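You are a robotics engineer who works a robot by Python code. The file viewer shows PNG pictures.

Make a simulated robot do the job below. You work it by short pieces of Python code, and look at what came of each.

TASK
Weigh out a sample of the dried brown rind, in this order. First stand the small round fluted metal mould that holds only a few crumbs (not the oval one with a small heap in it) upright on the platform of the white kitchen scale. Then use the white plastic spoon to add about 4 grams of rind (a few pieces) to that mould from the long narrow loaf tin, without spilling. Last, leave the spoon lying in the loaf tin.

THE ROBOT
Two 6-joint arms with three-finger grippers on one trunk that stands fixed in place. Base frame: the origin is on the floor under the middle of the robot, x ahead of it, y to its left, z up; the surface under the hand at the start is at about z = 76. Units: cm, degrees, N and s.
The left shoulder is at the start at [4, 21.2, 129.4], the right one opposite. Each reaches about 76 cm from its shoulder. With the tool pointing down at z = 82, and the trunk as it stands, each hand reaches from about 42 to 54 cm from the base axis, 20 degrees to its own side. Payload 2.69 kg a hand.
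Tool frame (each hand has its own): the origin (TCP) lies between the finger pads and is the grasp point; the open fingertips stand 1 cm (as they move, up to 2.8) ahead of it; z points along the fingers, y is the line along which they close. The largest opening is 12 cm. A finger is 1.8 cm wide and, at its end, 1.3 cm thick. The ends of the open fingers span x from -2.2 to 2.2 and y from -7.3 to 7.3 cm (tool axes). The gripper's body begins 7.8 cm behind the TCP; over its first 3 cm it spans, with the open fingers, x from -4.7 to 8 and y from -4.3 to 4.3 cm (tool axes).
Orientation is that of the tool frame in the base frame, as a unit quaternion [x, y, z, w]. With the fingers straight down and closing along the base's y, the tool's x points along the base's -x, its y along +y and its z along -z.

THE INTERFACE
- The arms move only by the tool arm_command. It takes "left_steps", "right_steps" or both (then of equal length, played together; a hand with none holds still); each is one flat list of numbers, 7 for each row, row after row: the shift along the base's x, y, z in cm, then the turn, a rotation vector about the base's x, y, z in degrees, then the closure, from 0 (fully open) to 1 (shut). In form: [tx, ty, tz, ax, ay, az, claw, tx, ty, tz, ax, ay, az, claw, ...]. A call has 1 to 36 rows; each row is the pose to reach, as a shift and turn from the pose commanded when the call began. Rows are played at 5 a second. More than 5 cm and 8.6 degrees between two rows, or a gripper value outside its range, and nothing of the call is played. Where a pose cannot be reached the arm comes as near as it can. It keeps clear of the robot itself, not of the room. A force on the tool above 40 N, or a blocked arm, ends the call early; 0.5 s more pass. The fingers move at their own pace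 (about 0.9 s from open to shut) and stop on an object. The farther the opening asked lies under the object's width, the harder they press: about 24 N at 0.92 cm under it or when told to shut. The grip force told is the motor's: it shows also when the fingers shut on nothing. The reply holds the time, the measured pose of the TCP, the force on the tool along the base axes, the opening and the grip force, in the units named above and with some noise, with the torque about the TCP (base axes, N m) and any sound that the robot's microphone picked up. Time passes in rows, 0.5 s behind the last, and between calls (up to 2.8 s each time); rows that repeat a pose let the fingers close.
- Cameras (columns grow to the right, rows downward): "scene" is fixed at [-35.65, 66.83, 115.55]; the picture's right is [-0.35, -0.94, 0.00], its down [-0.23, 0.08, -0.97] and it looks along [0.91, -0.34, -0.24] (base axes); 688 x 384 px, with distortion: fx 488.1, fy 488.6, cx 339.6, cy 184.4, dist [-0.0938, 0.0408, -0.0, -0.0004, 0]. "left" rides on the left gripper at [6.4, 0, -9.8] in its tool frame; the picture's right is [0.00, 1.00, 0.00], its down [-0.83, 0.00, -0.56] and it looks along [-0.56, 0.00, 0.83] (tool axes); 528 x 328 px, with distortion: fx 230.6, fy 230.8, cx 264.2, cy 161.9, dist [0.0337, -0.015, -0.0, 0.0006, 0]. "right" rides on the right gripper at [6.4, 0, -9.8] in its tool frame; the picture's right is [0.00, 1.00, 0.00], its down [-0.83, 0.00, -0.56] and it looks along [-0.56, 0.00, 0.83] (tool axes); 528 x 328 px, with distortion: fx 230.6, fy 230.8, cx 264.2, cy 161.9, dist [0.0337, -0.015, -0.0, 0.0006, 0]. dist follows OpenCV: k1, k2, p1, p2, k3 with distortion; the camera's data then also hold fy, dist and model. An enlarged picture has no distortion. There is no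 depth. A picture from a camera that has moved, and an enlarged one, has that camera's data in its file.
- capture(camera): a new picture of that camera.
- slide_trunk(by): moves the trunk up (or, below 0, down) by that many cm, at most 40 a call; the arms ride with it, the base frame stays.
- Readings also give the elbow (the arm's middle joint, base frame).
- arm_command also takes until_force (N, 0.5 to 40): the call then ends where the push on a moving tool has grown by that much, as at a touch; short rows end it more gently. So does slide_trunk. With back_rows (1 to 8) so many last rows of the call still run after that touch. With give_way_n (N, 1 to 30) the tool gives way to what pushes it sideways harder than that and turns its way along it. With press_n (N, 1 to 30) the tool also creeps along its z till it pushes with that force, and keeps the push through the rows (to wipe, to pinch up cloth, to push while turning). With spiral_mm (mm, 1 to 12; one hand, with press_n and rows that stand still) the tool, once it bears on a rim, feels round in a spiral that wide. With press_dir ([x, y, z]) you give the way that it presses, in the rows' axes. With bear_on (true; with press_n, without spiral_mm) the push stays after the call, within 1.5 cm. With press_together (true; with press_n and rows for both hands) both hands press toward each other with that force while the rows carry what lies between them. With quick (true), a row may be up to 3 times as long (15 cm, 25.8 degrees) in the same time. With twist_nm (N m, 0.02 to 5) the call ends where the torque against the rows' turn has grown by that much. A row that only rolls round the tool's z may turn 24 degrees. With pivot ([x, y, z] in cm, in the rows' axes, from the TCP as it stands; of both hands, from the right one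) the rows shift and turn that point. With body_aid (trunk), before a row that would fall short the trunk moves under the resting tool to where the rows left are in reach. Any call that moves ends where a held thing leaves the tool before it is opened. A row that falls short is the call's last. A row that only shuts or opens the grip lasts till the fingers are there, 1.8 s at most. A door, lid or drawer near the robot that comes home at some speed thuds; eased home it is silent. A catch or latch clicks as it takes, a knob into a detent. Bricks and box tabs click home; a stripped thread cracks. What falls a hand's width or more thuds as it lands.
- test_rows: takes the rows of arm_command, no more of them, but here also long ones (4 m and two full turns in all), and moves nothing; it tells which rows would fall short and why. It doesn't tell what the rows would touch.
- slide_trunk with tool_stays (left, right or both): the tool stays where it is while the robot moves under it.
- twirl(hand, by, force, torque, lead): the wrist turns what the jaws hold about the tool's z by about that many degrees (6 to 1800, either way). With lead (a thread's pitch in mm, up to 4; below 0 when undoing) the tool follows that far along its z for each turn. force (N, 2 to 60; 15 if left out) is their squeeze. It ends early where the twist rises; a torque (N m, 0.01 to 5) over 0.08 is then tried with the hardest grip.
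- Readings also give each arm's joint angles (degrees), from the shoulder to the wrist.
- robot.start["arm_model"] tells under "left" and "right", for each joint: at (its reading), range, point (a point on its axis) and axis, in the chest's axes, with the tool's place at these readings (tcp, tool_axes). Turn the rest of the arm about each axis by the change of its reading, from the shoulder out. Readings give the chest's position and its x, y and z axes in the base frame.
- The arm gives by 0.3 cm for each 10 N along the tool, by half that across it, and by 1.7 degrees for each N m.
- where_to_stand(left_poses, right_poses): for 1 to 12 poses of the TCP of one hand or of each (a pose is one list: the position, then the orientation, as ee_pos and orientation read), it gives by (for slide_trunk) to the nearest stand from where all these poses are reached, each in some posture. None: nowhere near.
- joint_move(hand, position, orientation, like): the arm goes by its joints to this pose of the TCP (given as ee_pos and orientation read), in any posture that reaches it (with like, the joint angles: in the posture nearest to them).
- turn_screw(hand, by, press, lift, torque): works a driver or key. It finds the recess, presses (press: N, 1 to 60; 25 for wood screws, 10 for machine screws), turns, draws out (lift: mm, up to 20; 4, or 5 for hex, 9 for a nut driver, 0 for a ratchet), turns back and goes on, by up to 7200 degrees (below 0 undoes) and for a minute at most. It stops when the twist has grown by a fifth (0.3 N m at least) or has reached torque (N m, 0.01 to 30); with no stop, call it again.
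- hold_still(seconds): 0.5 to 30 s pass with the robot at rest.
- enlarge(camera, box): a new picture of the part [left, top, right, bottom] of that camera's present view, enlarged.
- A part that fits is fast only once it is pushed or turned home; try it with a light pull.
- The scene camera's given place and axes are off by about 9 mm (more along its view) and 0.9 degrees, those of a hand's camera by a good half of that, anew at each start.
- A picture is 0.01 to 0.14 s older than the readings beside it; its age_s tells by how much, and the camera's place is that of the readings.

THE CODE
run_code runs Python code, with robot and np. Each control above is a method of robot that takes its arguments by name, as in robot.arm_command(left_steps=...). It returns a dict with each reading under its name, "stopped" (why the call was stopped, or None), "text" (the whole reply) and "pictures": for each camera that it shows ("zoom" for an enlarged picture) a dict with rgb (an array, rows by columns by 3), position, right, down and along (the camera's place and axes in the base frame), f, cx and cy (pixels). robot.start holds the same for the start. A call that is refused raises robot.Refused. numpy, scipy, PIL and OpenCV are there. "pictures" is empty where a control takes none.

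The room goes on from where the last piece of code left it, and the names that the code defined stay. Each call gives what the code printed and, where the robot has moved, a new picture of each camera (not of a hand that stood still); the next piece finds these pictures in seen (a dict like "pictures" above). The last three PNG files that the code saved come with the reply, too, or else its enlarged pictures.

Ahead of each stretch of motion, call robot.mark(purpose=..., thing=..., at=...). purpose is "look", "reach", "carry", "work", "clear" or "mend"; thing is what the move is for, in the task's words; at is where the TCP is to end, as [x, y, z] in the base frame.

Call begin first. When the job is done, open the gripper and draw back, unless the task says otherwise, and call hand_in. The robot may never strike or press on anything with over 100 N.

Request:
begin()

```text
The code runs in /workdir/runs/start0.
time: 0.0
left_ee_pos: [25.7, 33.81, 111.27]
left_orientation: [0.0, 1.0, 0.0, 0.0]
left_contact_force: [-0.1, 0.9, -0.4]
left_torque: [-0.04, 0.01, 0.0]
left_opening: 12.0
left_gripper_force: 0.1
left_joint angles: [-4.9, 114.9, 0.0, 136.4, 104.1, -68.7, 44.8]
left_elbow: [7.77, 47.96, 141.47]
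right_ee_pos: [45.38, -21.34, 90.97]
right_orientation: [0.0, 1.0, 0.0, 0.0]
right_contact_force: [0.3, 0.2, -0.4]
right_torque: [-0.02, -0.02, -0.01]
right_opening: 11.99
right_gripper_force: 0.0
right_joint angles: [33.0, 0.0, 0.0, 79.9, 0.0, -113.0, 0.0]
right_elbow: [22.48, -21.19, 106.49]
trunk travel left (down, up): [-42.0, 7.7]
chest position: [-0.04, 0.07, 129.26]
chest axes: [[1.0, 0.0, -0.0002], [0.0, 1.0, -0.0001], [0.0002, 0.0001, 1.0]]
at 0 s; pictures: scene, right, left
```

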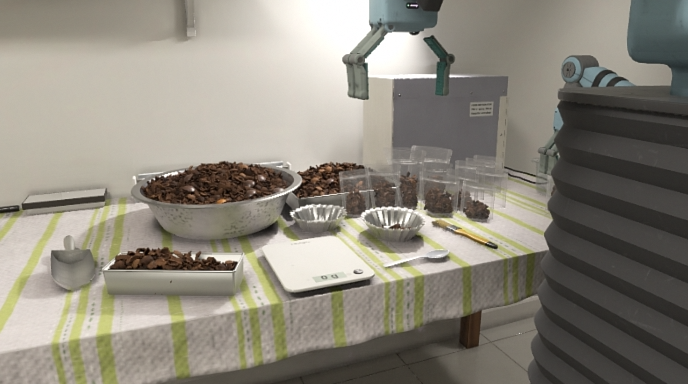

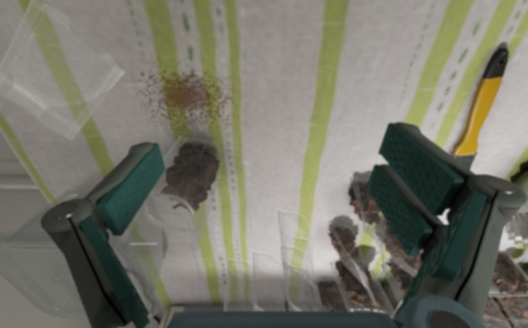

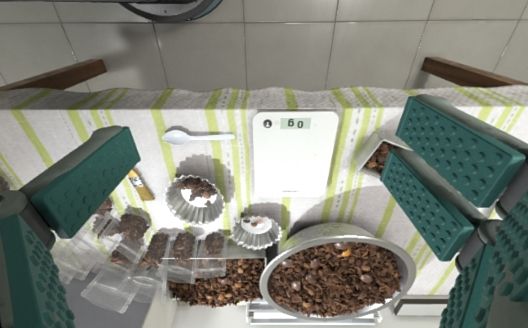

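```python
import cv2, json
from PIL import Image
print(robot.start.keys())
for k,p in robot.start['pictures'].items():
    print(k,{a:b for a,b in p.items() if a!='rgb'})
print(robot.start['arm_model'])
def save(p,name):
    Image.fromarray(np.asarray(p['rgb']).astype(np.uint8)).save(name)
def enl(cam,box,name=None):
    r=robot.enlarge(camera=cam,box=box)
    p=r['pictures']['zoom']
    if name: save(p,name)
    return p
z1=enl('scene',[240,170,480,310],'z1.png')
z2=enl('scene',[30,200,270,330],'z2.png')
z3=enl('left',[140,80,360,270],'z3.png')
print({a:b for a,b in z1.items() if a!='rgb'}, z1['rgb'].shape)
```

```text
dict_keys(['stopped', 'text', 'time', 'left_ee_pos', 'left_orientation', 'left_contact_force', 'left_torque', 'left_opening', 'left_gripper_force', 'left_joint angles', 'left_elbow', 'right_ee_pos', 'right_orientation', 'right_contact_force', 'right_torque', 'right_opening', 'right_gripper_force', 'right_joint angles', 'right_elbow', 'trunk travel left (down, up)', 'chest position', 'chest axes', 'pictures', 'arm_model'])
scene {'position': array([-35.65,  66.83, 115.55]), 'right': array([-0.346 , -0.9382,  0.    ]), 'down': array([-0.228 ,  0.0841, -0.97  ]), 'along': array([ 0.9101, -0.3356, -0.2431]), 'f': 488.1, 'cx': 339.6, 'cy': 184.4, 'fy': 488.6, 'dist': array([-0.0938,  0.0408, -0.    , -0.0004,  0.    ]), 'model': 'radial', 'age_s': 0.025}
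right {'position': array([ 38.97, -21.07, 100.77]), 'right': array([-4.5e-03,  1.0e+00, -8.0e-04]), 'down': array([0.832 , 0.0043, 0.5547]), 'along': array([ 0.5547,  0.0018, -0.832 ]), 'f': 230.6, 'cx': 264.2, 'cy': 161.9, 'fy': 230.8, 'dist': array([ 0.0337, -0.015 , -0.    ,  0.0006,  0.    ]), 'model': 'radial', 'age_s': 0.018}
left {'position': array([ 19.29,  33.83, 121.13]), 'right': array([4.9e-03, 1.0e+00, 5.0e-04]), 'down': array([ 0.8315, -0.0044,  0.5555]), 'along': array([ 0.5555, -0.0024, -0.8315]), 'f': 230.6, 'cx': 264.2, 'cy': 161.9, 'fy': 230.8, 'dist': array([ 0.0337, -0.015 , -0.    ,  0.0006,  0.    ]), 'model': 'radial', 'age_s': 0.045}
{'left': {'at': [-4.89, 114.92, 0.0, 136.41, 104.15, -68.72, 44.82], 'range': [[-66.0, 170.0], [-23.0, 147.0], [0.0, 0.0], [2.0, 144.0], [-164.0, 164.0], [-115.0, 115.0], [-172.0, 172.0]], 'point': [[3.98, 14.72, 0.01], [3.98, 21.19, 0.01], [4.3, 29.16, 3.71], [7.79, 47.77, 12.09], [14.92, 44.48, 9.95], [25.65, 33.81, 4.05], [25.65, 33.81, -1.45]], 'axis': [[0.0, -1.0, -0.0001], [0.9964, 0.0, -0.0851], [0.0, 0.0, 0.0], [-0.0772, 0.4215, -0.9035], [-0.6609, 0.6568, 0.3629], [-0.7049, -0.7093, -0.0002], [-0.0002, -0.0001, 1.0]], 'slides': [False, False, False, False, False, False, False], 'tcp': [25.65, 33.81, -17.99], 'tool_axes': [[-1.0, 0.0001, -0.0002], [0.0001, 1.0, 0.0001], [0.0002, 0.0001, -1.0]]}, 'right': {'at': [33.03, 0.0, 0.0, 79.95, 0.0, -112.98, 0.01], 'range': [[-66.0, 170.0], [-23.0, 147.0], [0.0, 0.0], [2.0, 144.0], [-164.0, 164.0], [-115.0, 115.0], [-172.0, 172.0]], 'point': [[3.98, -14.76, 0.01], [3.98, -21.23, 0.01], [8.78, -21.22, -7.36], [22.29, -21.22, -23.05], [30.41, -21.22, -22.62], [45.36, -21.22, -16.28], [45.36, -21.22, -21.78]], 'axis': [[0.0, -1.0, -0.0001], [-0.8383, 0.0001, -0.5453], [0.0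, 0.0, 0.0], [0.0, -1.0, -0.0001], [0.9206, -0.0001, 0.3906], [0.0, -1.0, -0.0001], [0.0002, 0.0001, -1.0]], 'slides': [False, False, False, False, False, False, False], 'tcp': [45.36, -21.22, -38.32], 'tool_axes': [[-1.0, 0.0002, -0.0002], [0.0002, 1.0, 0.0001], [0.0002, 0.0001, -1.0]]}}
{'position': array([-35.65,  66.83, 115.55]), 'right': array([-0.346 , -0.9382,  0.    ]), 'down': array([-0.228 ,  0.0841, -0.97  ]), 'along': array([ 0.9101, -0.3356, -0.2431]), 'f': 1316.3, 'cx': 287.4, 'cy': 39.1, 'age_s': 0.025} (382, 688, 3)
at 0 s; pictures: z1.png, z2.png, z3.png
```

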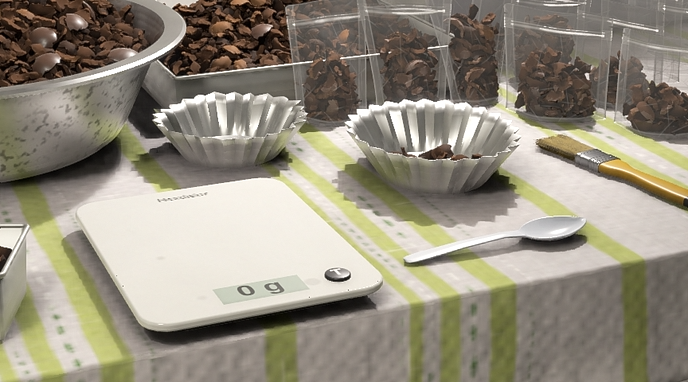

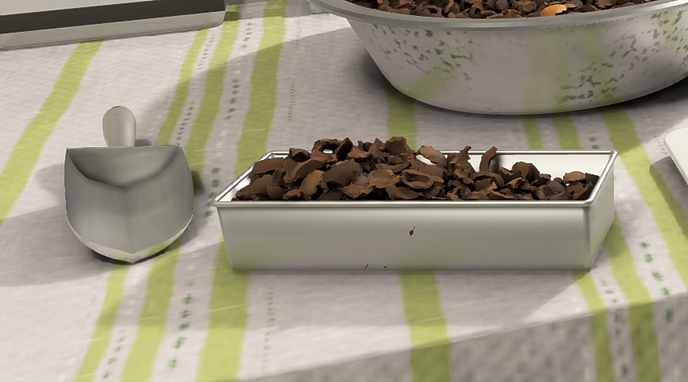

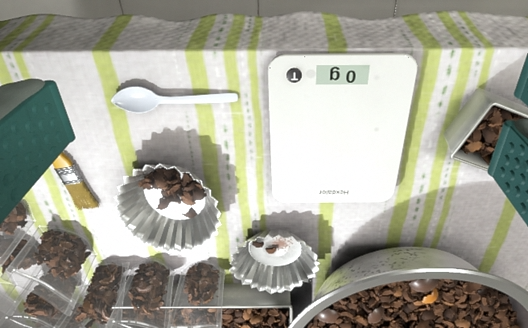

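```python
from scipy.spatial.transform import Rotation as R
def ray(p,u,v):
    if 'dist' in p and p.get('dist') is not None:
        K=np.array([[p['f'],0,p['cx']],[0,p.get('fy',p['f']),p['cy']],[0,0,1]])
        x,y=cv2.undistortPoints(np.array([[[u,v]]],float),K,np.array(p['dist'],float))[0,0]
    else:
        x=(u-p['cx'])/p['f']; y=(v-p['cy'])/p.get('fy',p['f'])
    d=np.array(p['along'])+x*np.array(p['right'])+y*np.array(p['down'])
    return np.array(p['position'],float), d/np.linalg.norm(d)
def onz(p,u,v,z):
    o,d=ray(p,u,v); return o+d*(z-o[2])/d[2]
def proj(p,P):
    P=np.atleast_2d(np.array(P,float))-p['position']
    c=np.stack([P@p['right'],P@p['down'],P@p['along']],1)
    K=np.array([[p['f'],0,p['cx']],[0,p.get('fy',p['f']),p['cy']],[0,0,1]])
    d=np.array(p['dist'],float) if p.get('dist') is not None else np.zeros(5)
    return cv2.projectPoints(c,np.zeros(3),np.zeros(3),K,d)[0].reshape(-1,2)
def tri(*obs):
    A=np.zeros((3,3));b=np.zeros(3);rs=[]
    for p,u,v in obs:
        o,d=ray(p,u,v);M=np.eye(3)-np.outer(d,d);A+=M;b+=M@o;rs.append((o,M))
    X=np.linalg.solve(A,b)
    return X.round(2),[round(float(np.linalg.norm(M@(X-o))),2) for o,M in rs]
np.set_printoptions(suppress=True,precision=2)
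a1=enl('scene',[280,190,360,240],'a1.png')
a2=enl('left',[222,205,292,260],'a2.png')
a3=enl('left',[155,115,245,160],'a3.png')
```

```text
at 0 s; pictures: a1.png, a2.png, a3.png
```

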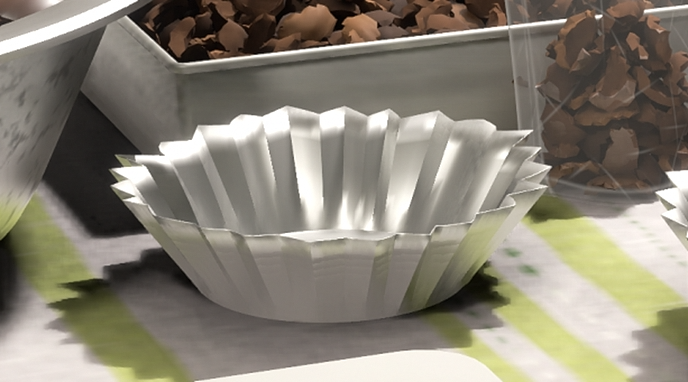

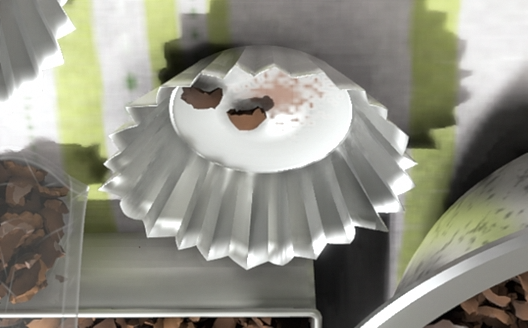

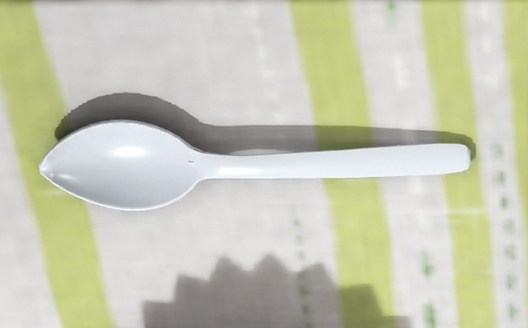

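```python
a4=enl('scene',[375,235,460,283],'a4.png')
a5=enl('left',[335,115,435,195],'a5.png')
a6=enl('scene',[95,235,255,305],'a6.png')
```

```text
at 0 s; pictures: a4.png, a5.png, a6.png
```

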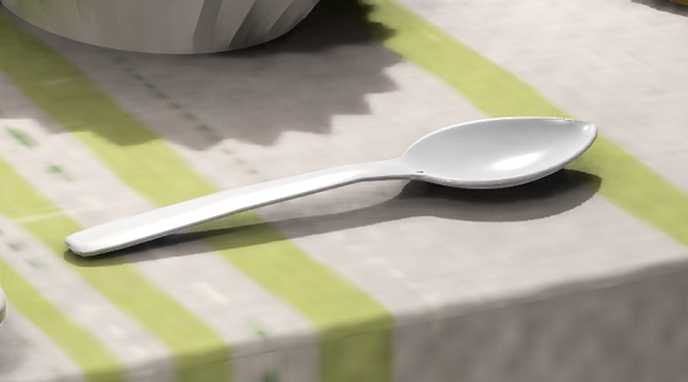

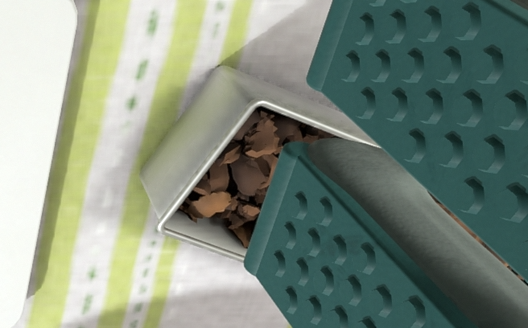

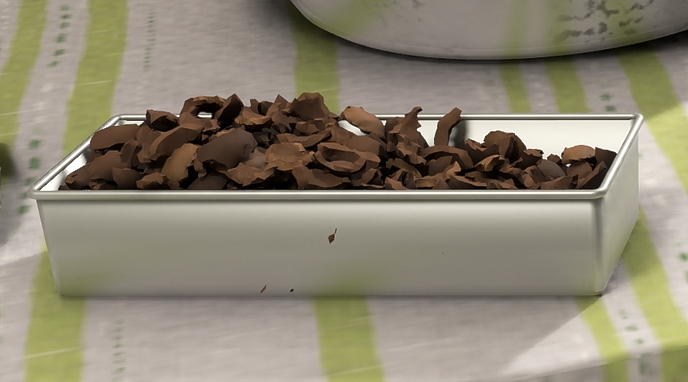

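```python
print('spoon tip',tri((a4,597,127),(a3,40,168)))
print('spoon end',tri((a4,72,247),(a3,470,157)))
print('spoon neck',tri((a4,418,172),(a3,191,162)))
print('tin near right top',tri((a6,601,195),(a5,260,102)))
print('tin far right top',tri((a6,640,116),(a5,160,228)))
print('tin near right bottom',tri((a6,601,293),(a5,221,66)))
print('scale button',tri((z1,338,273),(z3,294,75)))
print('scale 0',tri((z1,247,291),(z3,350,76)))
print('scale logo',tri((z1,183,197),(z3,333,192)))
print('mould rim centre',tri((a1,330,172),(a2,260,168)))
for z in (75,76,77,78,79,80,81):
    print(z,[onz(a6,u,v,z) for u,v in [(30,194),(601,195),(640,116),(115,117)]])
print([onz(a6,u,v,76) for u,v in [(60,295),(601,294)]])
for z in (79,79.5,80):
    print(z,[onz(a2,u,v,z) for u,v in [(101,188),(417,162),(247,269),(253,74)]],[onz(a1,u,v,z) for u,v in [(109,170),(551,168),(330,241),(345,107)]])
```

```text
spoon tip (array([41.8 , 13.74, 79.1 ]), [0.93, 0.93])
spoon end (array([42.31, 28.3 , 77.56]), [0.82, 0.82])
spoon neck (array([42.  , 18.75, 78.42]), [0.95, 0.95])
tin near right top (array([41.03, 57.13, 81.37]), [0.27, 0.27])
tin far right top (array([48.52, 54.19, 81.38]), [0.45, 0.45])
tin near right bottom (array([41.41, 57.23, 76.84]), [0.36, 0.36])
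scale button (array([38.7 , 35.06, 79.13]), [0.76, 0.76])
scale 0 (array([39.03, 41.43, 78.68]), [0.67, 0.67])
scale logo (array([56.88, 40.58, 78.51]), [0.8, 0.8])
mould rim centre (array([70.44, 32.26, 80.2 ]), [0.98, 0.98])
75 [array([65.46, 81.2 , 75.  ]), array([55.86, 55.5 , 75.  ]), array([65.22, 52.09, 75.  ]), array([74.65, 78.06, 75.  ])]
76 [array([62.97, 80.85, 76.  ]), array([53.6 , 55.78, 76.  ]), array([62.73, 52.45, 76.  ]), array([71.93, 77.78, 76.  ])]
77 [array([60.47, 80.49, 77.  ]), array([51.35, 56.06, 77.  ]), array([60.24, 52.82, 77.  ]), array([69.21, 77.5 , 77.  ])]
78 [array([57.98, 80.14, 78.  ]), array([49.09, 56.34, 78.  ]), array([57.75, 53.18, 78.  ]), array([66.49, 77.23, 78.  ])]
79 [array([55.49, 79.78, 79.  ]), array([46.83, 56.62, 79.  ]), array([55.27, 53.54, 79.  ]), array([63.77, 76.95, 79.  ])]
80 [array([52.99, 79.43, 80.  ]), array([44.58, 56.9 , 80.  ]), array([52.78, 53.91, 80.  ]), array([61.05, 76.67, 80.  ])]
81 [array([50.5 , 79.08, 81.  ]), array([42.32, 57.18, 81.  ]), array([50.29, 54.27, 81.  ]), array([58.33, 76.39, 81.  ])]
[array([51.32, 78.57, 76.  ]), array([43.55, 57.26, 76.  ])]
79 [array([72.35, 24.02, 79.  ]), array([70.61, 38.61, 79.  ]), array([78.45, 30.62, 79.  ]), array([64.82, 31.27, 79.  ])] [array([78.54, 38.19, 79.  ]), array([73.73, 24.5 , 79.  ]), array([69.02, 33.64, 79.  ]), array([82.84, 28.65, 79.  ])]
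79.5 [array([71.72, 24.13, 79.5 ]), array([70.01, 38.56, 79.5 ]), array([77.75, 30.66, 79.5 ]), array([64.28, 31.3 , 79.5 ])] [array([76.98, 38.59, 79.5 ]), array([72.23, 25.08, 79.5 ]), array([67.59, 34.09, 79.5 ]), array([81.22, 29.18, 79.5 ])]
80 [array([71.09, 24.25, 80.  ]), array([69.4, 38.5, 80. ]), array([77.05, 30.69, 80.  ]), array([63.74, 31.33, 80.  ])] [array([75.42, 38.98, 80.  ]), array([70.73, 25.66, 80.  ]), array([66.16, 34.54, 80.  ]), array([79.59, 29.7 , 80.  ])]
at 0 s; pictures: none, as the robot has not moved
```

```python
from scipy.optimize import least_squares
AM=robot.start['arm_model']
def fk(q,hand='left',chest=(-0.04,0.07,129.26),full=False):
    m=AM[hand]; Rm=np.eye(3); t=np.zeros(3); pts=[]
    for i in range(7):
        p=np.array(m['point'][i]); a=np.array(m['axis'][i])
        pts.append(Rm@p+t+chest)
        if np.linalg.norm(a)<0.5: continue
        Ri=R.from_rotvec(a/np.linalg.norm(a)*np.radians(q[i]-m['at'][i])).as_matrix()
        t=t+Rm@(p-Ri@p); Rm=Rm@Ri
    P=Rm@np.array(m['tcp'])+t+chest
    T=Rm@np.array(m['tool_axes']).T
    return (P,T,np.array(pts)) if full else (P,T)
IDX=[0,1,3,4,5,6]
def ik(P,T,cz,hand='left',q0=None):
    m=AM[hand]; lo=np.array([m['range'][i][0] for i in IDX]);hi=np.array([m['range'][i][1] for i in IDX])
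    def f(x):
        q=np.zeros(7);q[IDX]=x
        p,t=fk(q,hand,(-0.04,0.07,cz))
        return np.r_[p-P,R.from_matrix(t@T.T).as_rotvec()*20]
    x0=np.clip(np.array(q0,float)[IDX],lo+0.01,hi-0.01)
    s=least_squares(f,x0,bounds=(lo,hi),max_nfev=60)
    q=np.zeros(7);q[IDX]=s.x
    return q,np.linalg.norm(s.fun)
def ikall(P,T,cz,hand='left'):
    out=[]
    for q2,q1 in ((30,40),(130,-40)):
        for q5,q6 in ((0,-60),(100,-60),(-100,-60),(0,60),(-100,60),(100,60)):
            for q7 in (-90,90):
                q,e=ik(P,T,cz,hand,[q1,q2,0,70,q5,q6,q7])
                if e<0.05 and not any(np.abs(q-o).max()<2 for o in out): out.append(q)
    return out
def frame(z,x=None,y=None):
    z=np.array(z,float);z/=np.linalg.norm(z)
    if x is not None:
        x=np.array(x,float);x-=z*(x@z);x/=np.linalg.norm(x);y=np.cross(z,x)
    else:
        y=np.array(y,float);y-=z*(y@z);y/=np.linalg.norm(y);x=np.cross(y,z)
    return np.stack([x,y,z],1)
def hd(a): return np.array([np.cos(np.radians(a)),np.sin(np.radians(a)),0])
def tilt(az,al): return hd(az)*np.sin(np.radians(al))+np.array([0,0,-1])*np.cos(np.radians(al))
import time;t0=time.time()
for cz in (129.3,120,112,105):
    print('== chest',cz)
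    for name,P,T in [('mould',[65,31,79],frame(tilt(10,35),y=-hd(10))),('place',[45,39,81],frame(tilt(10,35),y=-hd(10))),
                 ('spoon',[42,26,77.5],frame(tilt(-90,40),x=hd(-90))),('dig',[44,55,85],frame(tilt(66,5),x=hd(66))),('lvl',[45,57,84],frame(tilt(66,45),x=hd(66))),('dump',[47,33,90],frame(tilt(66,-5),x=hd(66)))]:
        print(name,[q.round(0).tolist() for q in ikall(np.array(P,float),T,cz)])
print(time.time()-t0)
```

```text
== chest 129.3
mould []
place [[5.0, 25.0, 0.0, 80.0, -159.0, 51.0, -83.0], [5.0, 25.0, 0.0, 80.0, 21.0, -51.0, 97.0]]
spoon []
dig []
lvl [[24.0, 27.0, 0.0, 51.0, -16.0, -53.0, -113.0], [24.0, 27.0, 0.0, 51.0, 164.0, 53.0, 67.0]]
dump [[41.0, 18.0, 0.0, 59.0, 18.0, -104.0, -122.0], [41.0, 18.0, 0.0, 59.0, -162.0, 104.0, 58.0]]
== chest 120
mould []
place [[5.0, 34.0, 0.0, 100.0, -155.0, 69.0, -74.0], [5.0, 34.0, 0.0, 100.0, 25.0, -69.0, 106.0]]
spoon [[29.0, 25.0, 0.0, 56.0, 61.0, -97.0, 78.0], [29.0, 25.0, 0.0, 56.0, -119.0, 97.0, -102.0]]
dig [[51.0, 40.0, 0.0, 36.0, 21.0, -90.0, -145.0], [51.0, 40.0, 0.0, 36.0, -159.0, 90.0, 35.0]]
lvl [[21.0, 34.0, 0.0, 75.0, -6.0, -74.0, -120.0]]
dump []
== chest 112
mould [[53.0, 9.0, 0.0, 44.0, 3.0, -62.0, 94.0]]
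place [[-58.0, 138.0, 0.0, 111.0, 5.0, -27.0, -128.0], [9.0, 42.0, 0.0, 111.0, 32.0, -82.0, 113.0], [9.0, 42.0, 0.0, 111.0, -148.0, 82.0, -67.0]]
spoon [[29.0, 29.0, 0.0, 74.0, 68.0, -106.0, 93.0], [29.0, 29.0, 0.0, 74.0, -112.0, 106.0, -87.0]]
dig [[55.0, 42.0, 0.0, 48.0, 21.0, -105.0, -143.0], [55.0, 42.0, 0.0, 48.0, -159.0, 105.0, 37.0]]
lvl [[24.0, 40.0, 0.0, 87.0, -0.0, -88.0, -124.0], [-64.0, 140.0, 0.0, 87.0, 58.0, -39.0, -43.0], [-64.0, 140.0, 0.0, 87.0, -122.0, 39.0, 137.0]]
dump []
== chest 105
mould [[56.0, 10.0, 0.0, 55.0, 3.0, -76.0, 94.0]]
place [[-41.0, 133.0, 0.0, 116.0, 35.0, -25.0, -162.0], [18.0, 47.0, 0.0, 116.0, 39.0, -94.0, 117.0], [18.0, 47.0, 0.0, 116.0, -141.0, 94.0, -63.0], [-41.0, 133.0, 0.0, 116.0, -145.0, 25.0, 18.0]]
spoon [[33.0, 32.0, 0.0, 82.0, 74.0, -113.0, 105.0], [33.0, 32.0, 0.0, 83.0, -106.0, 113.0, -75.0]]
dig [[64.0, 43.0, 0.0, 50.0, 17.0, -114.0, -146.0], [-58.0, 137.0, 0.0, 50.0, -26.0, 63.0, 39.0], [64.0, 43.0, 0.0, 49.0, -163.0, 114.0, 35.0], [-58.0, 137.0, 0.0, 49.0, 154.0, -63.0, -141.0]]
lvl [[32.0, 43.0, 0.0, 92.0, 3.0, -99.0, -128.0], [-49.0, 137.0, 0.0, 92.0, 66.0, -44.0, -57.0], [-49.0, 137.0, 0.0, 92.0, -114.0, 44.0, 123.0]]
dump []
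11.111310720443726
at 0 s; pictures: none, as the robot has not moved
```

```python
g1=enl('scene',[310,0,490,110],'g1.png')
g2=enl('scene',[430,110,590,230],'g2.png')
g3=enl('scene',[250,225,385,300],'g3.png')
```

```text
at 0 s; pictures: g1.png, g2.png, g3.png
```

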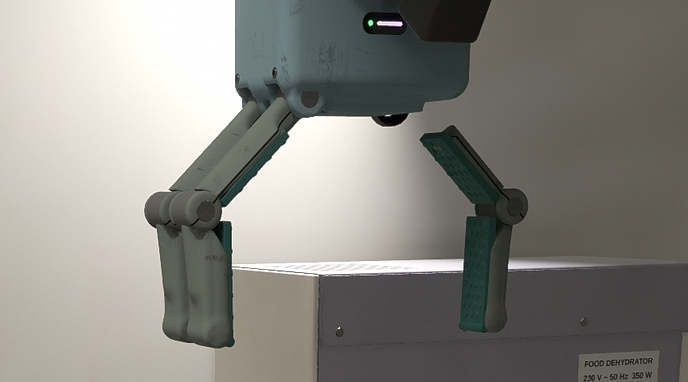

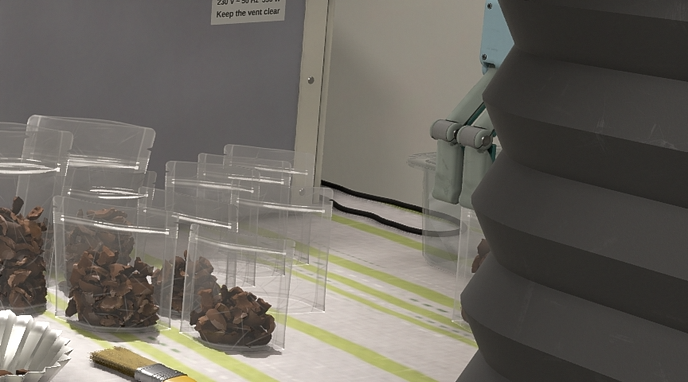

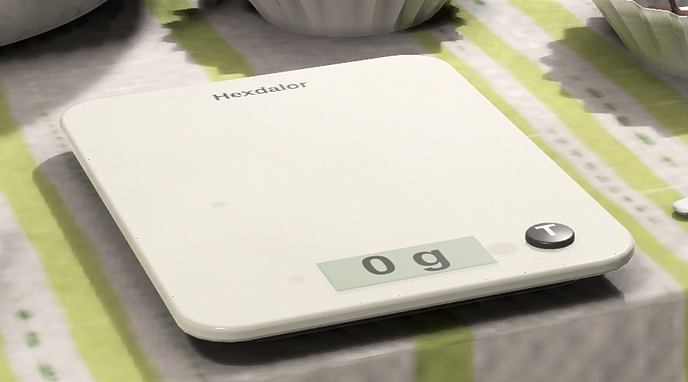

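```python
print(proj(g1,[[24.8,27.81,110.27],[26.6,27.81,110.27],[23.5,39.81,110.27],[27.9,41.1,110.27]]))
print(proj(g2,[[45.38+1.3,-21.34+6.7,89.97],[45.38-1.3,-21.34+6.7,89.97]]))
b1=enl('scene',[335,55,405,105],'b1.png')
b2=enl('scene',[410,55,480,105],'b2.png')
b3=enl('left',[240,95,350,205],'b3.png')
print(proj(b2,[[24.8,27.81,110.27],[26.6,27.81,110.27]]),proj(b1,[[23.5,39.81,110.27],[27.9,41.1,110.27]]))
```

```text
[[506.98 350.25]
 [484.02 347.28]
 [260.64 360.71]
 [187.84 353.37]]
[[474.3  225.56]
 [502.14 233.79]]
[[372.15 350.19]
 [321.35 343.62]] [[392.43 371.98]
 [229.66 355.58]]
at 0 s; pictures: b1.png, b2.png, b3.png
```

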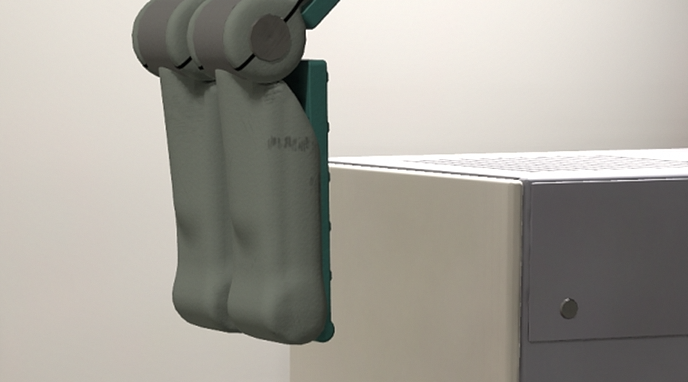

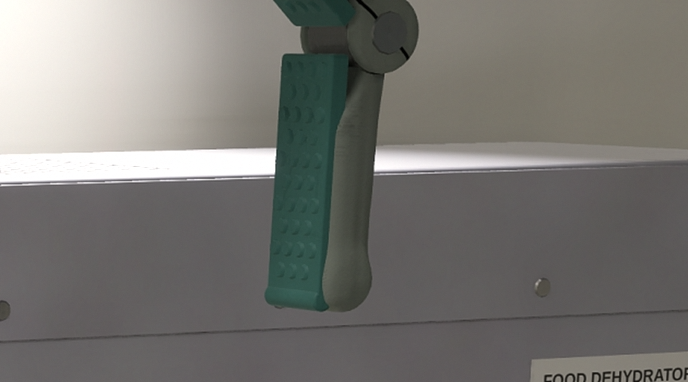

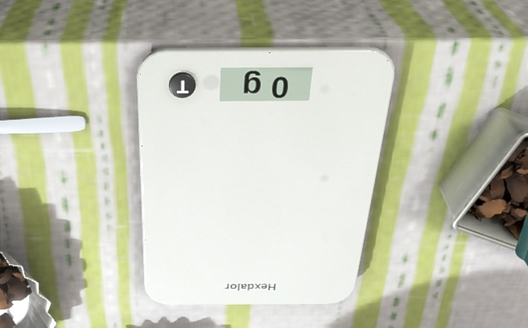

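```python
for p in (z1,z2,a1,a4,a6,g1,g2,g3,b1,b2): p['cam']='scene'
for p in (z3,a2,a3,a5,b3): p['cam']='left'
def enl(cam,box,name=None):
    p=robot.enlarge(camera=cam,box=[int(round(b)) for b in box])['pictures']['zoom']; p['cam']=cam
    if name: save(p,name)
    return p
def cap(cam,name=None):
    p=robot.capture(camera=cam)['pictures'][cam]; p['cam']=cam
    if name: save(p,name)
    return p
COR={'scene':np.zeros(6),'left':np.zeros(6),'right':np.zeros(6)}
def C(p,cor=None):
    c=(cor or COR)[p['cam']]
    M=np.stack([p['right'],p['down'],p['along']],1)
    M2=M@R.from_rotvec(np.radians(c[3:])).as_matrix()
    q=dict(p);q['position']=p['position']+M@c[:3];q['right'],q['down'],q['along']=M2.T
    return q
LM={'tip':[(a4,597,127),(a3,40,168)],'end':[(a4,72,246),(a3,470,157)],'neck':[(a4,418,172),(a3,191,162)],
 'tinNR':[(a6,599,195),(a5,260,103)],'tinFR':[(a6,639,117),(a5,160,228)],'tinB':[(a6,601,293),(a5,221,66)],
 'T':[(g3,548,231),(b3,182,86)],'d1':[(g3,316,263),(b3,309,101)],'d2':[(g3,335,291),(b3,313,67)],'d3':[(g3,498,262),(b3,220,67)],'d4':[(g3,473,236),(b3,220,101)],
 'spot':[(g3,219,204),(b3,324,178)],'H':[(g3,218,97),(b3,273,287)],'r':[(g3,305,84),(b3,227,287)]}
KN=[(b2,322,310,[24.8,27.81,110.27]),(b2,268,303,[26.6,27.81,110.27]),(b1,329,341,[23.5,39.81,110.27])]
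ZP={'tinB':(76.05,0.4),'end':(76.25,0.4)}
def ba(verbose=True):
    global COR,PT
    names=list(LM)
    X0=np.array([tri(*[(C(p),u,v) for p,u,v in LM[n]])[0] for n in names])
    def f(x):
        cor={'scene':x[:6],'left':x[6:12],'right':x[12:18]};X=x[18:].reshape(-1,3)
        r=[x[:6]/[.5,.5,.8,.55,.55,.55],x[6:12]/[.3,.3,.4,.3,.3,.3],x[12:18]/[.3,.3,.4,.3,.3,.3]]
        cache={}
        def e(p,u,v,P,s):
            if id(p) not in cache: cache[id(p)]=C(p,cor)
            q=cache[id(p)];d=np.linalg.norm(P-q['position'])
            return (proj(q,P)[0]-[u,v])/np.hypot(1.0,s*q['f']/d)
        for n,P in zip(names,X):
            for p,u,v in LM[n]: r.append(e(p,u,v,P,0.06))
            if n in ZP: r.append([(P[2]-ZP[n][0])/ZP[n][1]])
        for p,u,v,P in KN: r.append(e(p,u,v,np.array(P),0.12))
        return np.concatenate(r)
    s=least_squares(f,np.r_[COR['scene'],COR['left'],COR['right'],X0.ravel()],loss='soft_l1',f_scale=2)
    COR={'scene':s.x[:6],'left':s.x[6:12],'right':s.x[12:18]};PT=dict(zip(names,s.x[18:].reshape(-1,3)))
    if verbose:
        print(COR,s.cost)
        for n in names: print(n,PT[n],tri(*[(C(p),u,v) for p,u,v in LM[n]])[1])
ba()
zr=PT['tinNR'][2]
print([onz(C(a6),u,v,zr) for u,v in [(30,194),(601,195),(640,116),(115,117)]])
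# mould rim: circle fit on flute tips
tipsL=[(101,188),(105,163),(113,136),(127,107),(417,162),(414,186),(403,210),(387,230),(353,243),(318,257),(283,264),(247,269),(209,259),(179,249),(147,236),(123,213),(409,136),(387,109)]
tipsS=[(109,170),(111,186),(115,155),(551,168),(547,187),(542,147),(533,131),(287,106),(345,107),(390,109),(438,111),(484,120),(244,115),(198,126),(160,143)]
def circ(x,obs):
    return [np.linalg.norm(onz(C(p),u,v,x[2])[:2]-x[:2])-x[3] for p,u,v in obs]
s=least_squares(circ,[70,32,80,7],args=([(a2,*t) for t in tipsL]+[(a1,*t) for t in tipsS],));print('rim',s.x,np.std(s.fun))
for z in (76,76.5):
    print([onz(C(a1),u,v,z) for u,v in [(210,298),(330,322),(455,293)]],[onz(C(a2),u,v,z+.2) for u,v in [(171,110),(353,108),(258,173),(262,45)]])
print('scale',[onz(C(b3),u,v,PT['spot'][2]) for u,v in [(136,70),(394,70),(145,290),(358,285),(260,48),(250,304)]])
print('edge',[onz(C(b3),u,v,76.2) for u,v in [(20,41),(440,41)]])
```

```text
{'scene': array([ 0.19, -0.16, -0.11, -0.62,  0.59,  0.67]), 'left': array([ 0.26,  0.04,  1.49, -0.13,  0.02, -0.31]), 'right': array([-0., -0., -0., -0.,  0., -0.])} 11.458846008484295
tip [42.95 12.65 77.08] [0.01, 0.01]
end [42.89 27.81 76.33] [0.02, 0.02]
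neck [42.94 17.94 76.68] [0.03, 0.03]
tinNR [41.32 56.65 80.81] [0.07, 0.07]
tinFR [48.52 53.67 80.88] [0.01, 0.01]
tinB [41.72 56.76 76.22] [0.03, 0.03]
T [39.27 34.68 78.13] [0.05, 0.05]
d1 [40.42 43.11 77.89] [0.01, 0.01]
d2 [38.03 43.16 77.89] [0.04, 0.04]
d3 [38.03 37.12 77.9 ] [0.04, 0.04]
d4 [40.43 37.17 77.88] [0.01, 0.01]
spot [46.53 44.9  77.88] [0.03, 0.03]
H [56.79 42.07 77.93] [0.03, 0.03]
r [56.7  38.35 78.  ] [0.0, 0.0]
[array([50.03, 78.21, 80.81]), array([41.14, 56.53, 80.81]), array([48.79, 53.59, 80.81]), array([57.56, 75.41, 80.81])]
rim [69.76 31.88 79.77  6.88] 0.1996235766060727
[array([70.07, 35.96, 76.  ]), array([66.6 , 33.17, 76.  ]), array([67.59, 28.72, 76.  ])] [array([70.02, 27.69, 76.2 ]), array([69.87, 36.08, 76.2 ]), array([74.43, 31.62, 76.2 ]), array([65.78, 31.97, 76.2 ])]
[array([68.74, 36.34, 76.5 ]), array([65.31, 33.59, 76.5 ]), array([66.29, 29.2 , 76.5 ])] [array([69.45, 27.77, 76.7 ]), array([69.3 , 36.06, 76.7 ]), array([73.81, 31.65, 76.7 ]), array([65.26, 31.99, 76.7 ])]
scale [array([38.22, 31.62, 77.88]), array([38.21, 48.4 , 77.88]), array([57.13, 31.78, 77.88]), array([56.57, 48.8 , 77.88]), array([36.71, 39.58, 77.88]), array([58.62, 40.31, 77.88])]
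edge [array([36.9 , 23.92, 76.2 ]), array([36.88, 51.64, 76.2 ])]
at 0 s; pictures: none, as the robot has not moved
```

```python
LAST=robot.start
def pose(h='left'):
    return np.array(LAST[h+'_ee_pos'],float),R.from_quat(LAST[h+'_orientation']).as_matrix()
CL={'left':0.0,'right':0.0}
def mkrows(wps,h='left',v=3.5,w=6.5,ease=True,hold=0,n=None):
    # wps: list of (P,T,closure)
    P0,T0=pose(h); pts=[(P0,T0,CL[h])]+[(np.array(P,float),T,c) for P,T,c in wps]
    L=[max(np.linalg.norm(b[0]-a[0])/v,np.degrees(R.from_matrix(b[1]@a[1].T).magnitude())/w,1e-3) for a,b in zip(pts,pts[1:])]
    S=np.r_[0,np.cumsum(L)]; N=n or max(1,int(np.ceil(S[-1]*(1.25 if ease else 1))))
    rows=[]
    for k in range(1,N+1):
        t=k/N
        if ease: t=0.5*t+0.5*(3*t*t-2*t**3)
        s=t*S[-1]; i=min(np.searchsorted(S,s,side='right')-1,len(L)-1); u=(s-S[i])/L[i]
        a,b=pts[i],pts[i+1]
        P=a[0]+u*(b[0]-a[0]); T=R.from_rotvec(u*R.from_matrix(b[1]@a[1].T).as_rotvec()).as_matrix()@a[1]
        rows.append([*(P-P0),*np.degrees(R.from_matrix(T@T0.T).as_rotvec()),float(np.clip(a[2]+u*(b[2]-a[2]),0,1))])
    rows+= [rows[-1]]*hold
    return [float(x) for r in rows for x in r]
def rep(r,h='left'):
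    global LAST
    LAST=r
    print('t',r['time'],'stopped',r['stopped'],'| pos',r[h+'_ee_pos'],'F',r[h+'_contact_force'],'Tq',r[h+'_torque'],'open',r[h+'_opening'],'grip',r[h+'_gripper_force'],'q',r[h+'_joint angles'],'chest',r['chest position'])
    for k in r:
        if k not in robot.start and k!='pictures': print('  ',k,r[k])
    return r
def go(wps,h='left',v=3.5,w=6.5,ease=True,hold=0,n=None,**kw):
    rows=mkrows(wps,h,v,w,ease,hold,n)
    r=robot.arm_command(**{h+'_steps':rows},**kw); CL[h]=wps[-1][2]
    return rep(r,h)
def test(wps,h='left',**kw):
    r=robot.test_rows(**{h+'_steps':mkrows(wps,h,**kw)}); print(r['text'])
def quat(T): return R.from_matrix(T).as_quat().tolist()
TR=frame(tilt(72,52),x=-hd(72)); PR=np.array([48,-6,117.])
test([([46,-19,103],frame(tilt(20,22),x=-hd(20)),0),(PR,TR,0)],'right')
print('bowl rim',tri((C({**robot.start['pictures']['scene'],'cam':'scene'}),216,184),(C({**robot.start['pictures']['left'],'cam':'left'}),338,280)))
pl={**robot.start['pictures']['left'],'cam':'left'}
print([onz(C(pl),u,v,86.5) for u,v in [(260,283),(270,263),(290,247),(315,238),(340,235),(380,241),(415,275)]])
for cz in (122,120,118):
    print('== chest',cz)
    for name,P,T in [('mould',[62.8,31,80.3],frame(tilt(8,35),y=hd(8))),('place',[44.5,39.3,82.3],frame(tilt(8,35),y=hd(8))),
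                 ('spoon',[42.9,22,79],frame(tilt(90,8),x=hd(90))),('spoon up',[42.9,21.5,84],frame(tilt(90,8),x=hd(90)))]:
        print(name,[q.round(0).tolist() for q in ikall(np.array(P,float),T,cz)][:1])
print([q.round(0).tolist() for q in ikall(np.array([50,33,101.]),frame(tilt(8,30),y=hd(8)),129.3)])
```

```text
right hand would fall short: row 2, 3, 4, 5, 6, 7, 8, 9, 10, 11, 12, 13, 14, 15, 16, 17, 18 (row 2: joint 5 at its end (1 is at the shoulder); short by 0.5 cm and 1.0 degrees; another posture of the arm reaches the last pose; with body_aid the robot looks for a place from which the rows are in reach)
bowl rim (array([81.26, 53.94, 85.96]), [0.35, 0.35])
[array([81.38, 32.86, 86.5 ]), array([72.42, 35.41, 86.5 ]), array([66.18, 39.94, 86.5 ]), array([62.95, 45.3 , 86.5 ]), array([61.88, 50.63, 86.5 ]), array([63.8 , 59.83, 86.5 ]), array([77.02, 72.17, 86.5 ])]
== chest 122
mould [[48.0, 9.0, 0.0, 33.0, 6.0, -46.0, -90.0]]
place [[3.0, 35.0, 0.0, 99.0, 27.0, -66.0, -76.0]]
spoon [[26.0, -4.0, 0.0, 80.0, -12.0, -106.0, -92.0]]
spoon up []
== chest 120
mould [[46.0, 9.0, 0.0, 41.0, 6.0, -53.0, -89.0]]
place [[4.0, 37.0, 0.0, 102.0, 29.0, -70.0, -74.0]]
spoon [[27.0, -4.0, 0.0, 84.0, -12.0, -110.0, -93.0]]
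spoon up []
== chest 118
mould [[45.0, 10.0, 0.0, 48.0, 6.0, -58.0, -88.0]]
place [[5.0, 39.0, 0.0, 105.0, 30.0, -73.0, -72.0]]
spoon [[28.0, -4.0, 0.0, 87.0, -13.0, -114.0, -93.0]]
spoon up []
[[28.0, 22.0, 0.0, 103.0, 19.0, -101.0, -79.0], [28.0, 22.0, 0.0, 103.0, -161.0, 100.0, 101.0]]
at 0 s; pictures: scene
```

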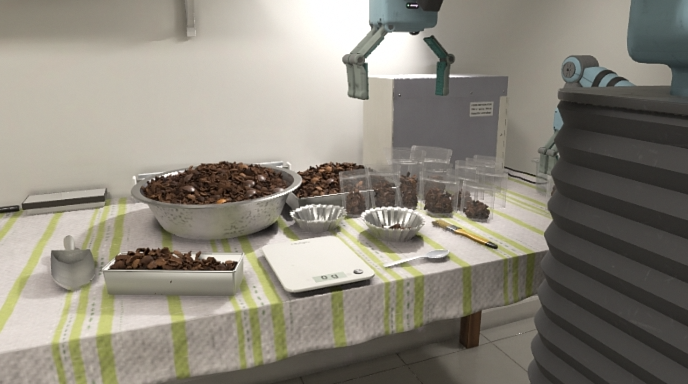

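```python
def jpath(qg,h,n=8,c=None):
    q0=np.array(LAST[h+'_joint angles'],float); ch=LAST['chest position']
    P0,T0=pose(h); p0,t0=fk(q0,h,ch); off=P0-p0
    c0=CL[h]; c=c0 if c is None else c
    return [(fk(q0+(qg-q0)*k/n,h,ch)[0]+off*(1-k/n),fk(q0+(qg-q0)*k/n,h,ch)[1],c0+(c-c0)*k/n) for k in range(1,n+1)]
TR=frame(tilt(65,50),x=-hd(65)); PR=np.array([50,-7,116.])
qs=ikall(PR,TR,129.26,'right');print(qs)
wp=jpath(qs[0],'right')
for w in wp: print(w[0],w[1][:,2])
test(wp,'right')
```

```text
[array([  47.83,    2.33,    0.  ,   99.12,   50.54, -110.97,  -31.77]), array([  47.82,    2.32,    0.  ,   99.12, -129.48,  110.96,  148.22])]
[ 47.22 -19.36  93.43] [ 0.07  0.1  -0.99]
[ 48.78 -17.38  96.18] [ 0.14  0.19 -0.97]
[ 50.   -15.44  99.18] [ 0.21  0.29 -0.94]
[ 50.85 -13.55 102.39] [ 0.26  0.38 -0.89]
[ 51.29 -11.75 105.74] [ 0.29  0.47 -0.83]
[ 51.3  -10.04 109.17] [ 0.32  0.55 -0.77]
[ 50.87  -8.45 112.62] [ 0.33  0.62 -0.71]
[ 50.  -7. 116.] [ 0.32  0.69 -0.64]
every row is in reach
at 0 s; pictures: scene
```

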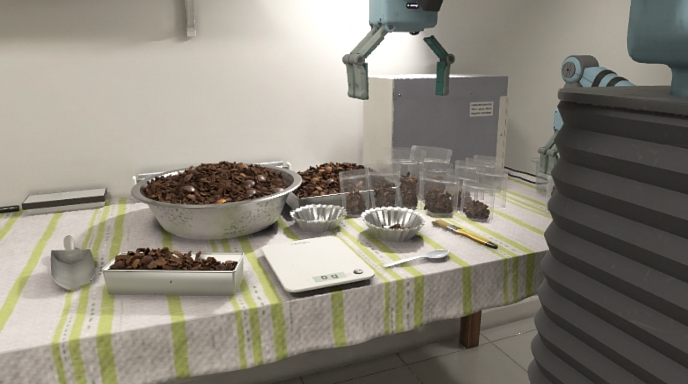

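```python
wpR=wp
qg=np.array([28,22,0,103,19,-101,-79.])
wl=jpath(qg,'left',10,0.78)
for w in wl: print(w[0],w[1][:,2],w[1][:,0])
test(wl,'left')
```

```text
[ 29.21  35.34 110.87] [ 0.14 -0.01 -0.99] [-0.97  0.19 -0.14]
[ 32.51  36.87 110.44] [ 0.26 -0.02 -0.97] [-0.9   0.35 -0.25]
[ 35.55  38.28 109.87] [ 0.36 -0.01 -0.93] [-0.81  0.49 -0.32]
[ 38.3   39.43 109.07] [ 0.44  0.   -0.9 ] [-0.71  0.61 -0.35]
[ 40.78  40.17 107.99] [ 0.5   0.02 -0.87] [-0.62  0.7  -0.34]
[ 43.02  40.32 106.64] [ 0.53  0.04 -0.85] [-0.54  0.79 -0.3 ]
[ 45.05  39.71 105.09] [ 0.55  0.06 -0.84] [-0.46  0.86 -0.24]
[ 46.89  38.24 103.48] [ 0.54  0.07 -0.84] [-0.37  0.92 -0.16]
[ 48.51  35.85 101.98] [ 0.52  0.07 -0.85] [-0.26  0.96 -0.08]
[ 49.87  32.54 100.8 ] [ 0.49  0.06 -0.87] [-0.13  0.99 -0.01]
every row is in reach
at 0 s; pictures: scene
```

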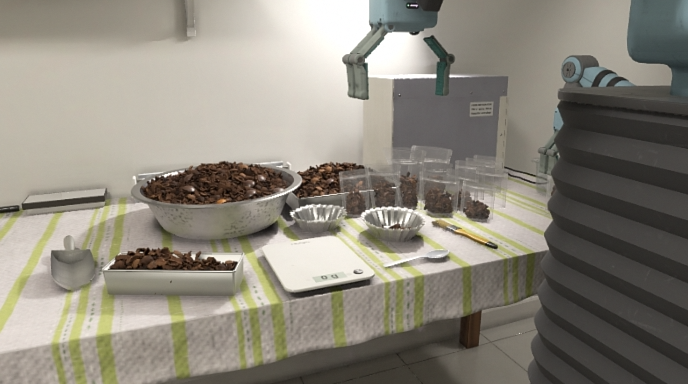

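```python
rr=mkrows(wpR,'right'); n=len(rr)//7
wl1=[(wl[0][0],wl[0][1],0.78)]
rl=mkrows(wl1,'left',n=n)
robot.mark(purpose='reach',thing='small round fluted metal mould',at=[float(x) for x in wl[0][0]])
r=rep(robot.arm_command(left_steps=rl,right_steps=rr)); CL['left']=0.78
print(r['text'])
pL1=cap('left'); print(proj(C(pL1),[[41,56.5,81],[50,78,81],[57.5,75.4,81],[48.8,53.6,81]]))
```

```text
t 3.7 stopped None | pos [29.14, 35.3, 110.9] F [-0.3, -1.0, 0.4] Tq [0.03, 0.0, 0.01] open 2.64 grip 0.1 q [-1.1, 104.6, 0.0, 133.1, 95.3, -72.8, 32.6] chest [-0.05, 0.09, 129.26]
   left joints allow a turn about the tool's z of [200.0, -140.0]
   right joints allow a turn about the tool's z of [200.0, -140.0]
time: 3.7
left_ee_pos: [29.14, 35.3, 110.9]
left_orientation: [0.094, 0.993, -0.002, 0.069]
left_contact_force: [-0.3, -1.0, 0.4]
left_torque: [0.03, 0.0, 0.01]
left_opening: 2.64
left_gripper_force: 0.1
left_joint angles: [-1.1, 104.6, 0.0, 133.1, 95.3, -72.8, 32.6]
left_elbow: [7.05, 49.66, 136.56]
right_ee_pos: [50.06, -6.84, 116.13]
right_orientation: [-0.487, 0.764, 0.225, 0.358]
right_contact_force: [0.1, -0.4, 1.2]
right_torque: [-0.03, -0.05, -0.02]
right_opening: 11.99
right_gripper_force: 0.0
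right_joint angles: [47.7, 1.9, 0.0, 99.5, 50.0, -111.1, -31.8]
right_elbow: [27.19, -22.15, 111.89]
left joints allow a turn about the tool's z of: [200.0, -140.0]
right joints allow a turn about the tool's z of: [200.0, -140.0]
trunk travel left (down, up): [-42.0, 7.7]
chest position: [-0.05, 0.09, 129.26]
chest axes: [[1.0, 0.0, -0.0001], [0.0, 1.0, -0.0003], [0.0001, 0.0003, 1.0]]
[[403.95  70.72]
 [524.57  97.7 ]
 [489.08 134.87]
 [378.06 115.8 ]]
at 4 s; pictures: scene, right, left
```

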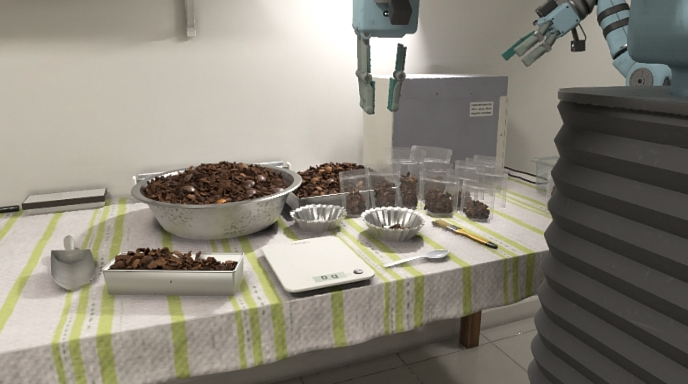

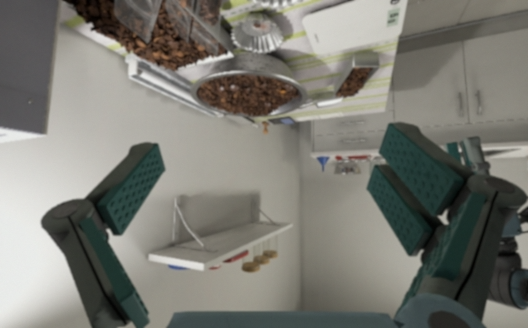

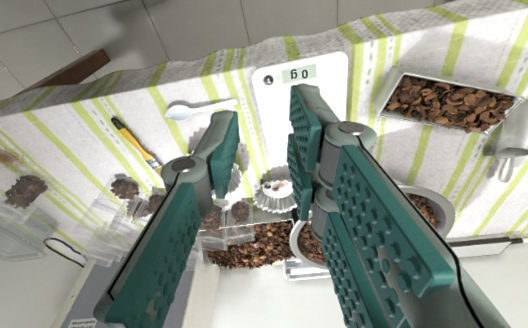

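```python
c1=enl('left',[370,55,528,150],'c1.png')
c2=enl('left',[372,62,462,130],'c2.png')
c3=enl('right',[295,0,415,105],'c3.png')
```

```text
at 4 s; pictures: c1.png, c2.png, c3.png
```

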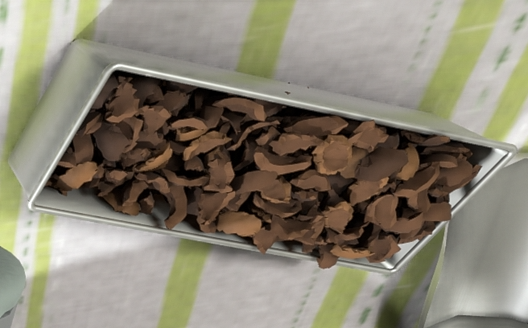

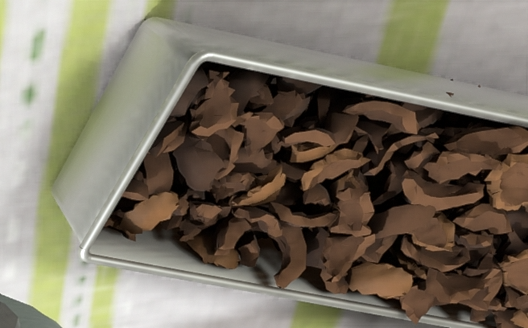

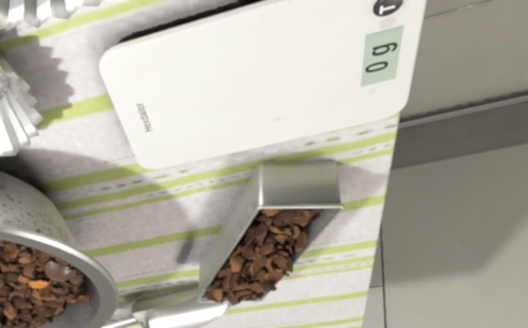

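```python
c4=enl('left',[160,45,330,135],'c4.png')
c5=enl('scene',[335,60,435,120],'c5.png')
c6=enl('right',[220,0,305,60],'c6.png')
```

```text
at 4 s; pictures: c4.png, c5.png, c6.png
```

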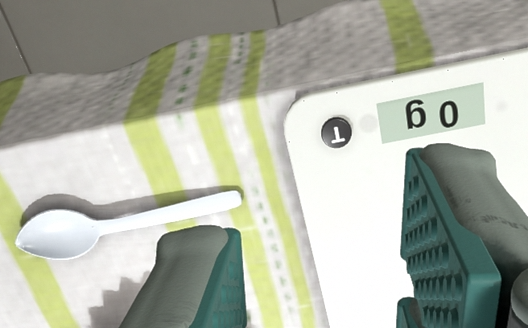

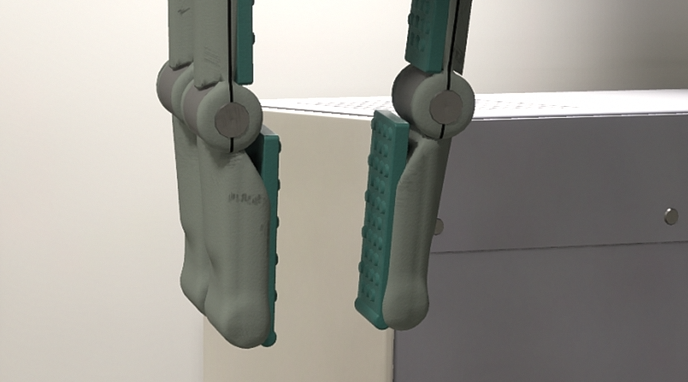

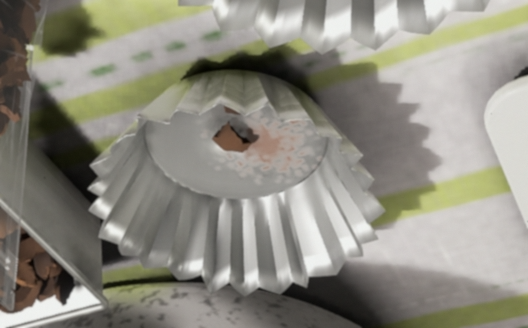

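```python
LM['tip']+=[(c4,16,243)];LM['end']+=[(c4,242,198)];LM['T']+=[(c4,337,134)]
LM['d1']+=[(c4,485,124),(c3,362,86)];LM['d2']+=[(c4,484,83),(c3,396,78)];LM['d3']+=[(c4,376,103),(c3,404,26)];LM['d4']+=[(c4,383,143),(c3,365,36)]
LM['tinNR']+=[(c2,202,58),(c3,341,207)];LM['tinFR']+=[(c2,84,258),(c3,259,207)];LM['tinB']+=[(c2,152,17)]
LM['spot']+=[(c3,277,119)]
LM['tinNL']=[(a6,32,194),(c1,515,148)];LM['tinFL']=[(a6,116,118),(c1,391,270),(c3,199,299)]
P,T=pose()
KN+=[(c5,384,329,P+T@[0.9,-1.32,2.78]),(c5,270,347,P+T@[2.2,1.32,2.78])]
print([ (proj(C(p),X)[0]-[u,v]) for p,u,v,X in KN])
ba()
d1=enl('left',[385,68,445,125],'d1.png')
d2=enl('left',[420,75,490,135],'d2.png')
d3=enl('scene',[150,238,250,284],'d3.png')
for n in ('d1','d2','d3'):
    im=Image.open(n+'.png'); a=np.asarray(im).astype(float)/255
    Image.fromarray((a**0.65*255).astype(np.uint8)).resize((im.width*2,im.height*2),Image.BICUBIC).save(n+'.png')
```

```text
[array([-6.  ,  0.97]), array([-2.41,  1.68]), array([ 7.57, -2.42]), array([-6.07, -4.77]), array([11.18, -6.79])]
{'scene': array([ 0.06,  0.08,  0.2 , -0.38,  0.83,  0.19]), 'left': array([-0.12,  0.11,  1.39, -0.43, -0.22, -0.64]), 'right': array([-0.18, -0.37, -0.55,  0.03,  0.2 , -0.53])} 33.70638837967786
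tip [43.34 11.98 77.28] [0.0, 0.03, 0.03]
end [43.33 27.19 76.36] [0.04, 0.06, 0.09]
neck [43.33 17.27 76.83] [0.06, 0.06]
tinNR [41.75 56.19 80.6 ] [0.12, 0.12, 0.03, 0.13]
tinFR [48.98 53.21 80.72] [0.05, 0.08, 0.09, 0.03]
tinB [42.01 56.28 76.11] [0.07, 0.0, 0.07]
T [39.65 34.09 78.11] [0.08, 0.1, 0.02]
d1 [40.74 42.55 77.83] [0.03, 0.01, 0.05, 0.06]
d2 [38.39 42.59 77.81] [0.07, 0.08, 0.08, 0.04]
d3 [38.37 36.57 77.93] [0.07, 0.11, 0.04, 0.07]
d4 [40.77 36.62 77.9 ] [0.04, 0.05, 0.02, 0.04]
spot [46.91 44.36 77.79] [0.03, 0.03, 0.01]
H [57.21 41.51 77.89] [0.01, 0.01]
r [57.14 37.77 77.98] [0.03, 0.03]
tinNL [50.12 77.63 80.57] [0.02, 0.02]
tinFL [57.6  74.82 80.48] [0.09, 0.02, 0.08]
at 4 s; pictures: d1.png, d2.png, d3.png
```

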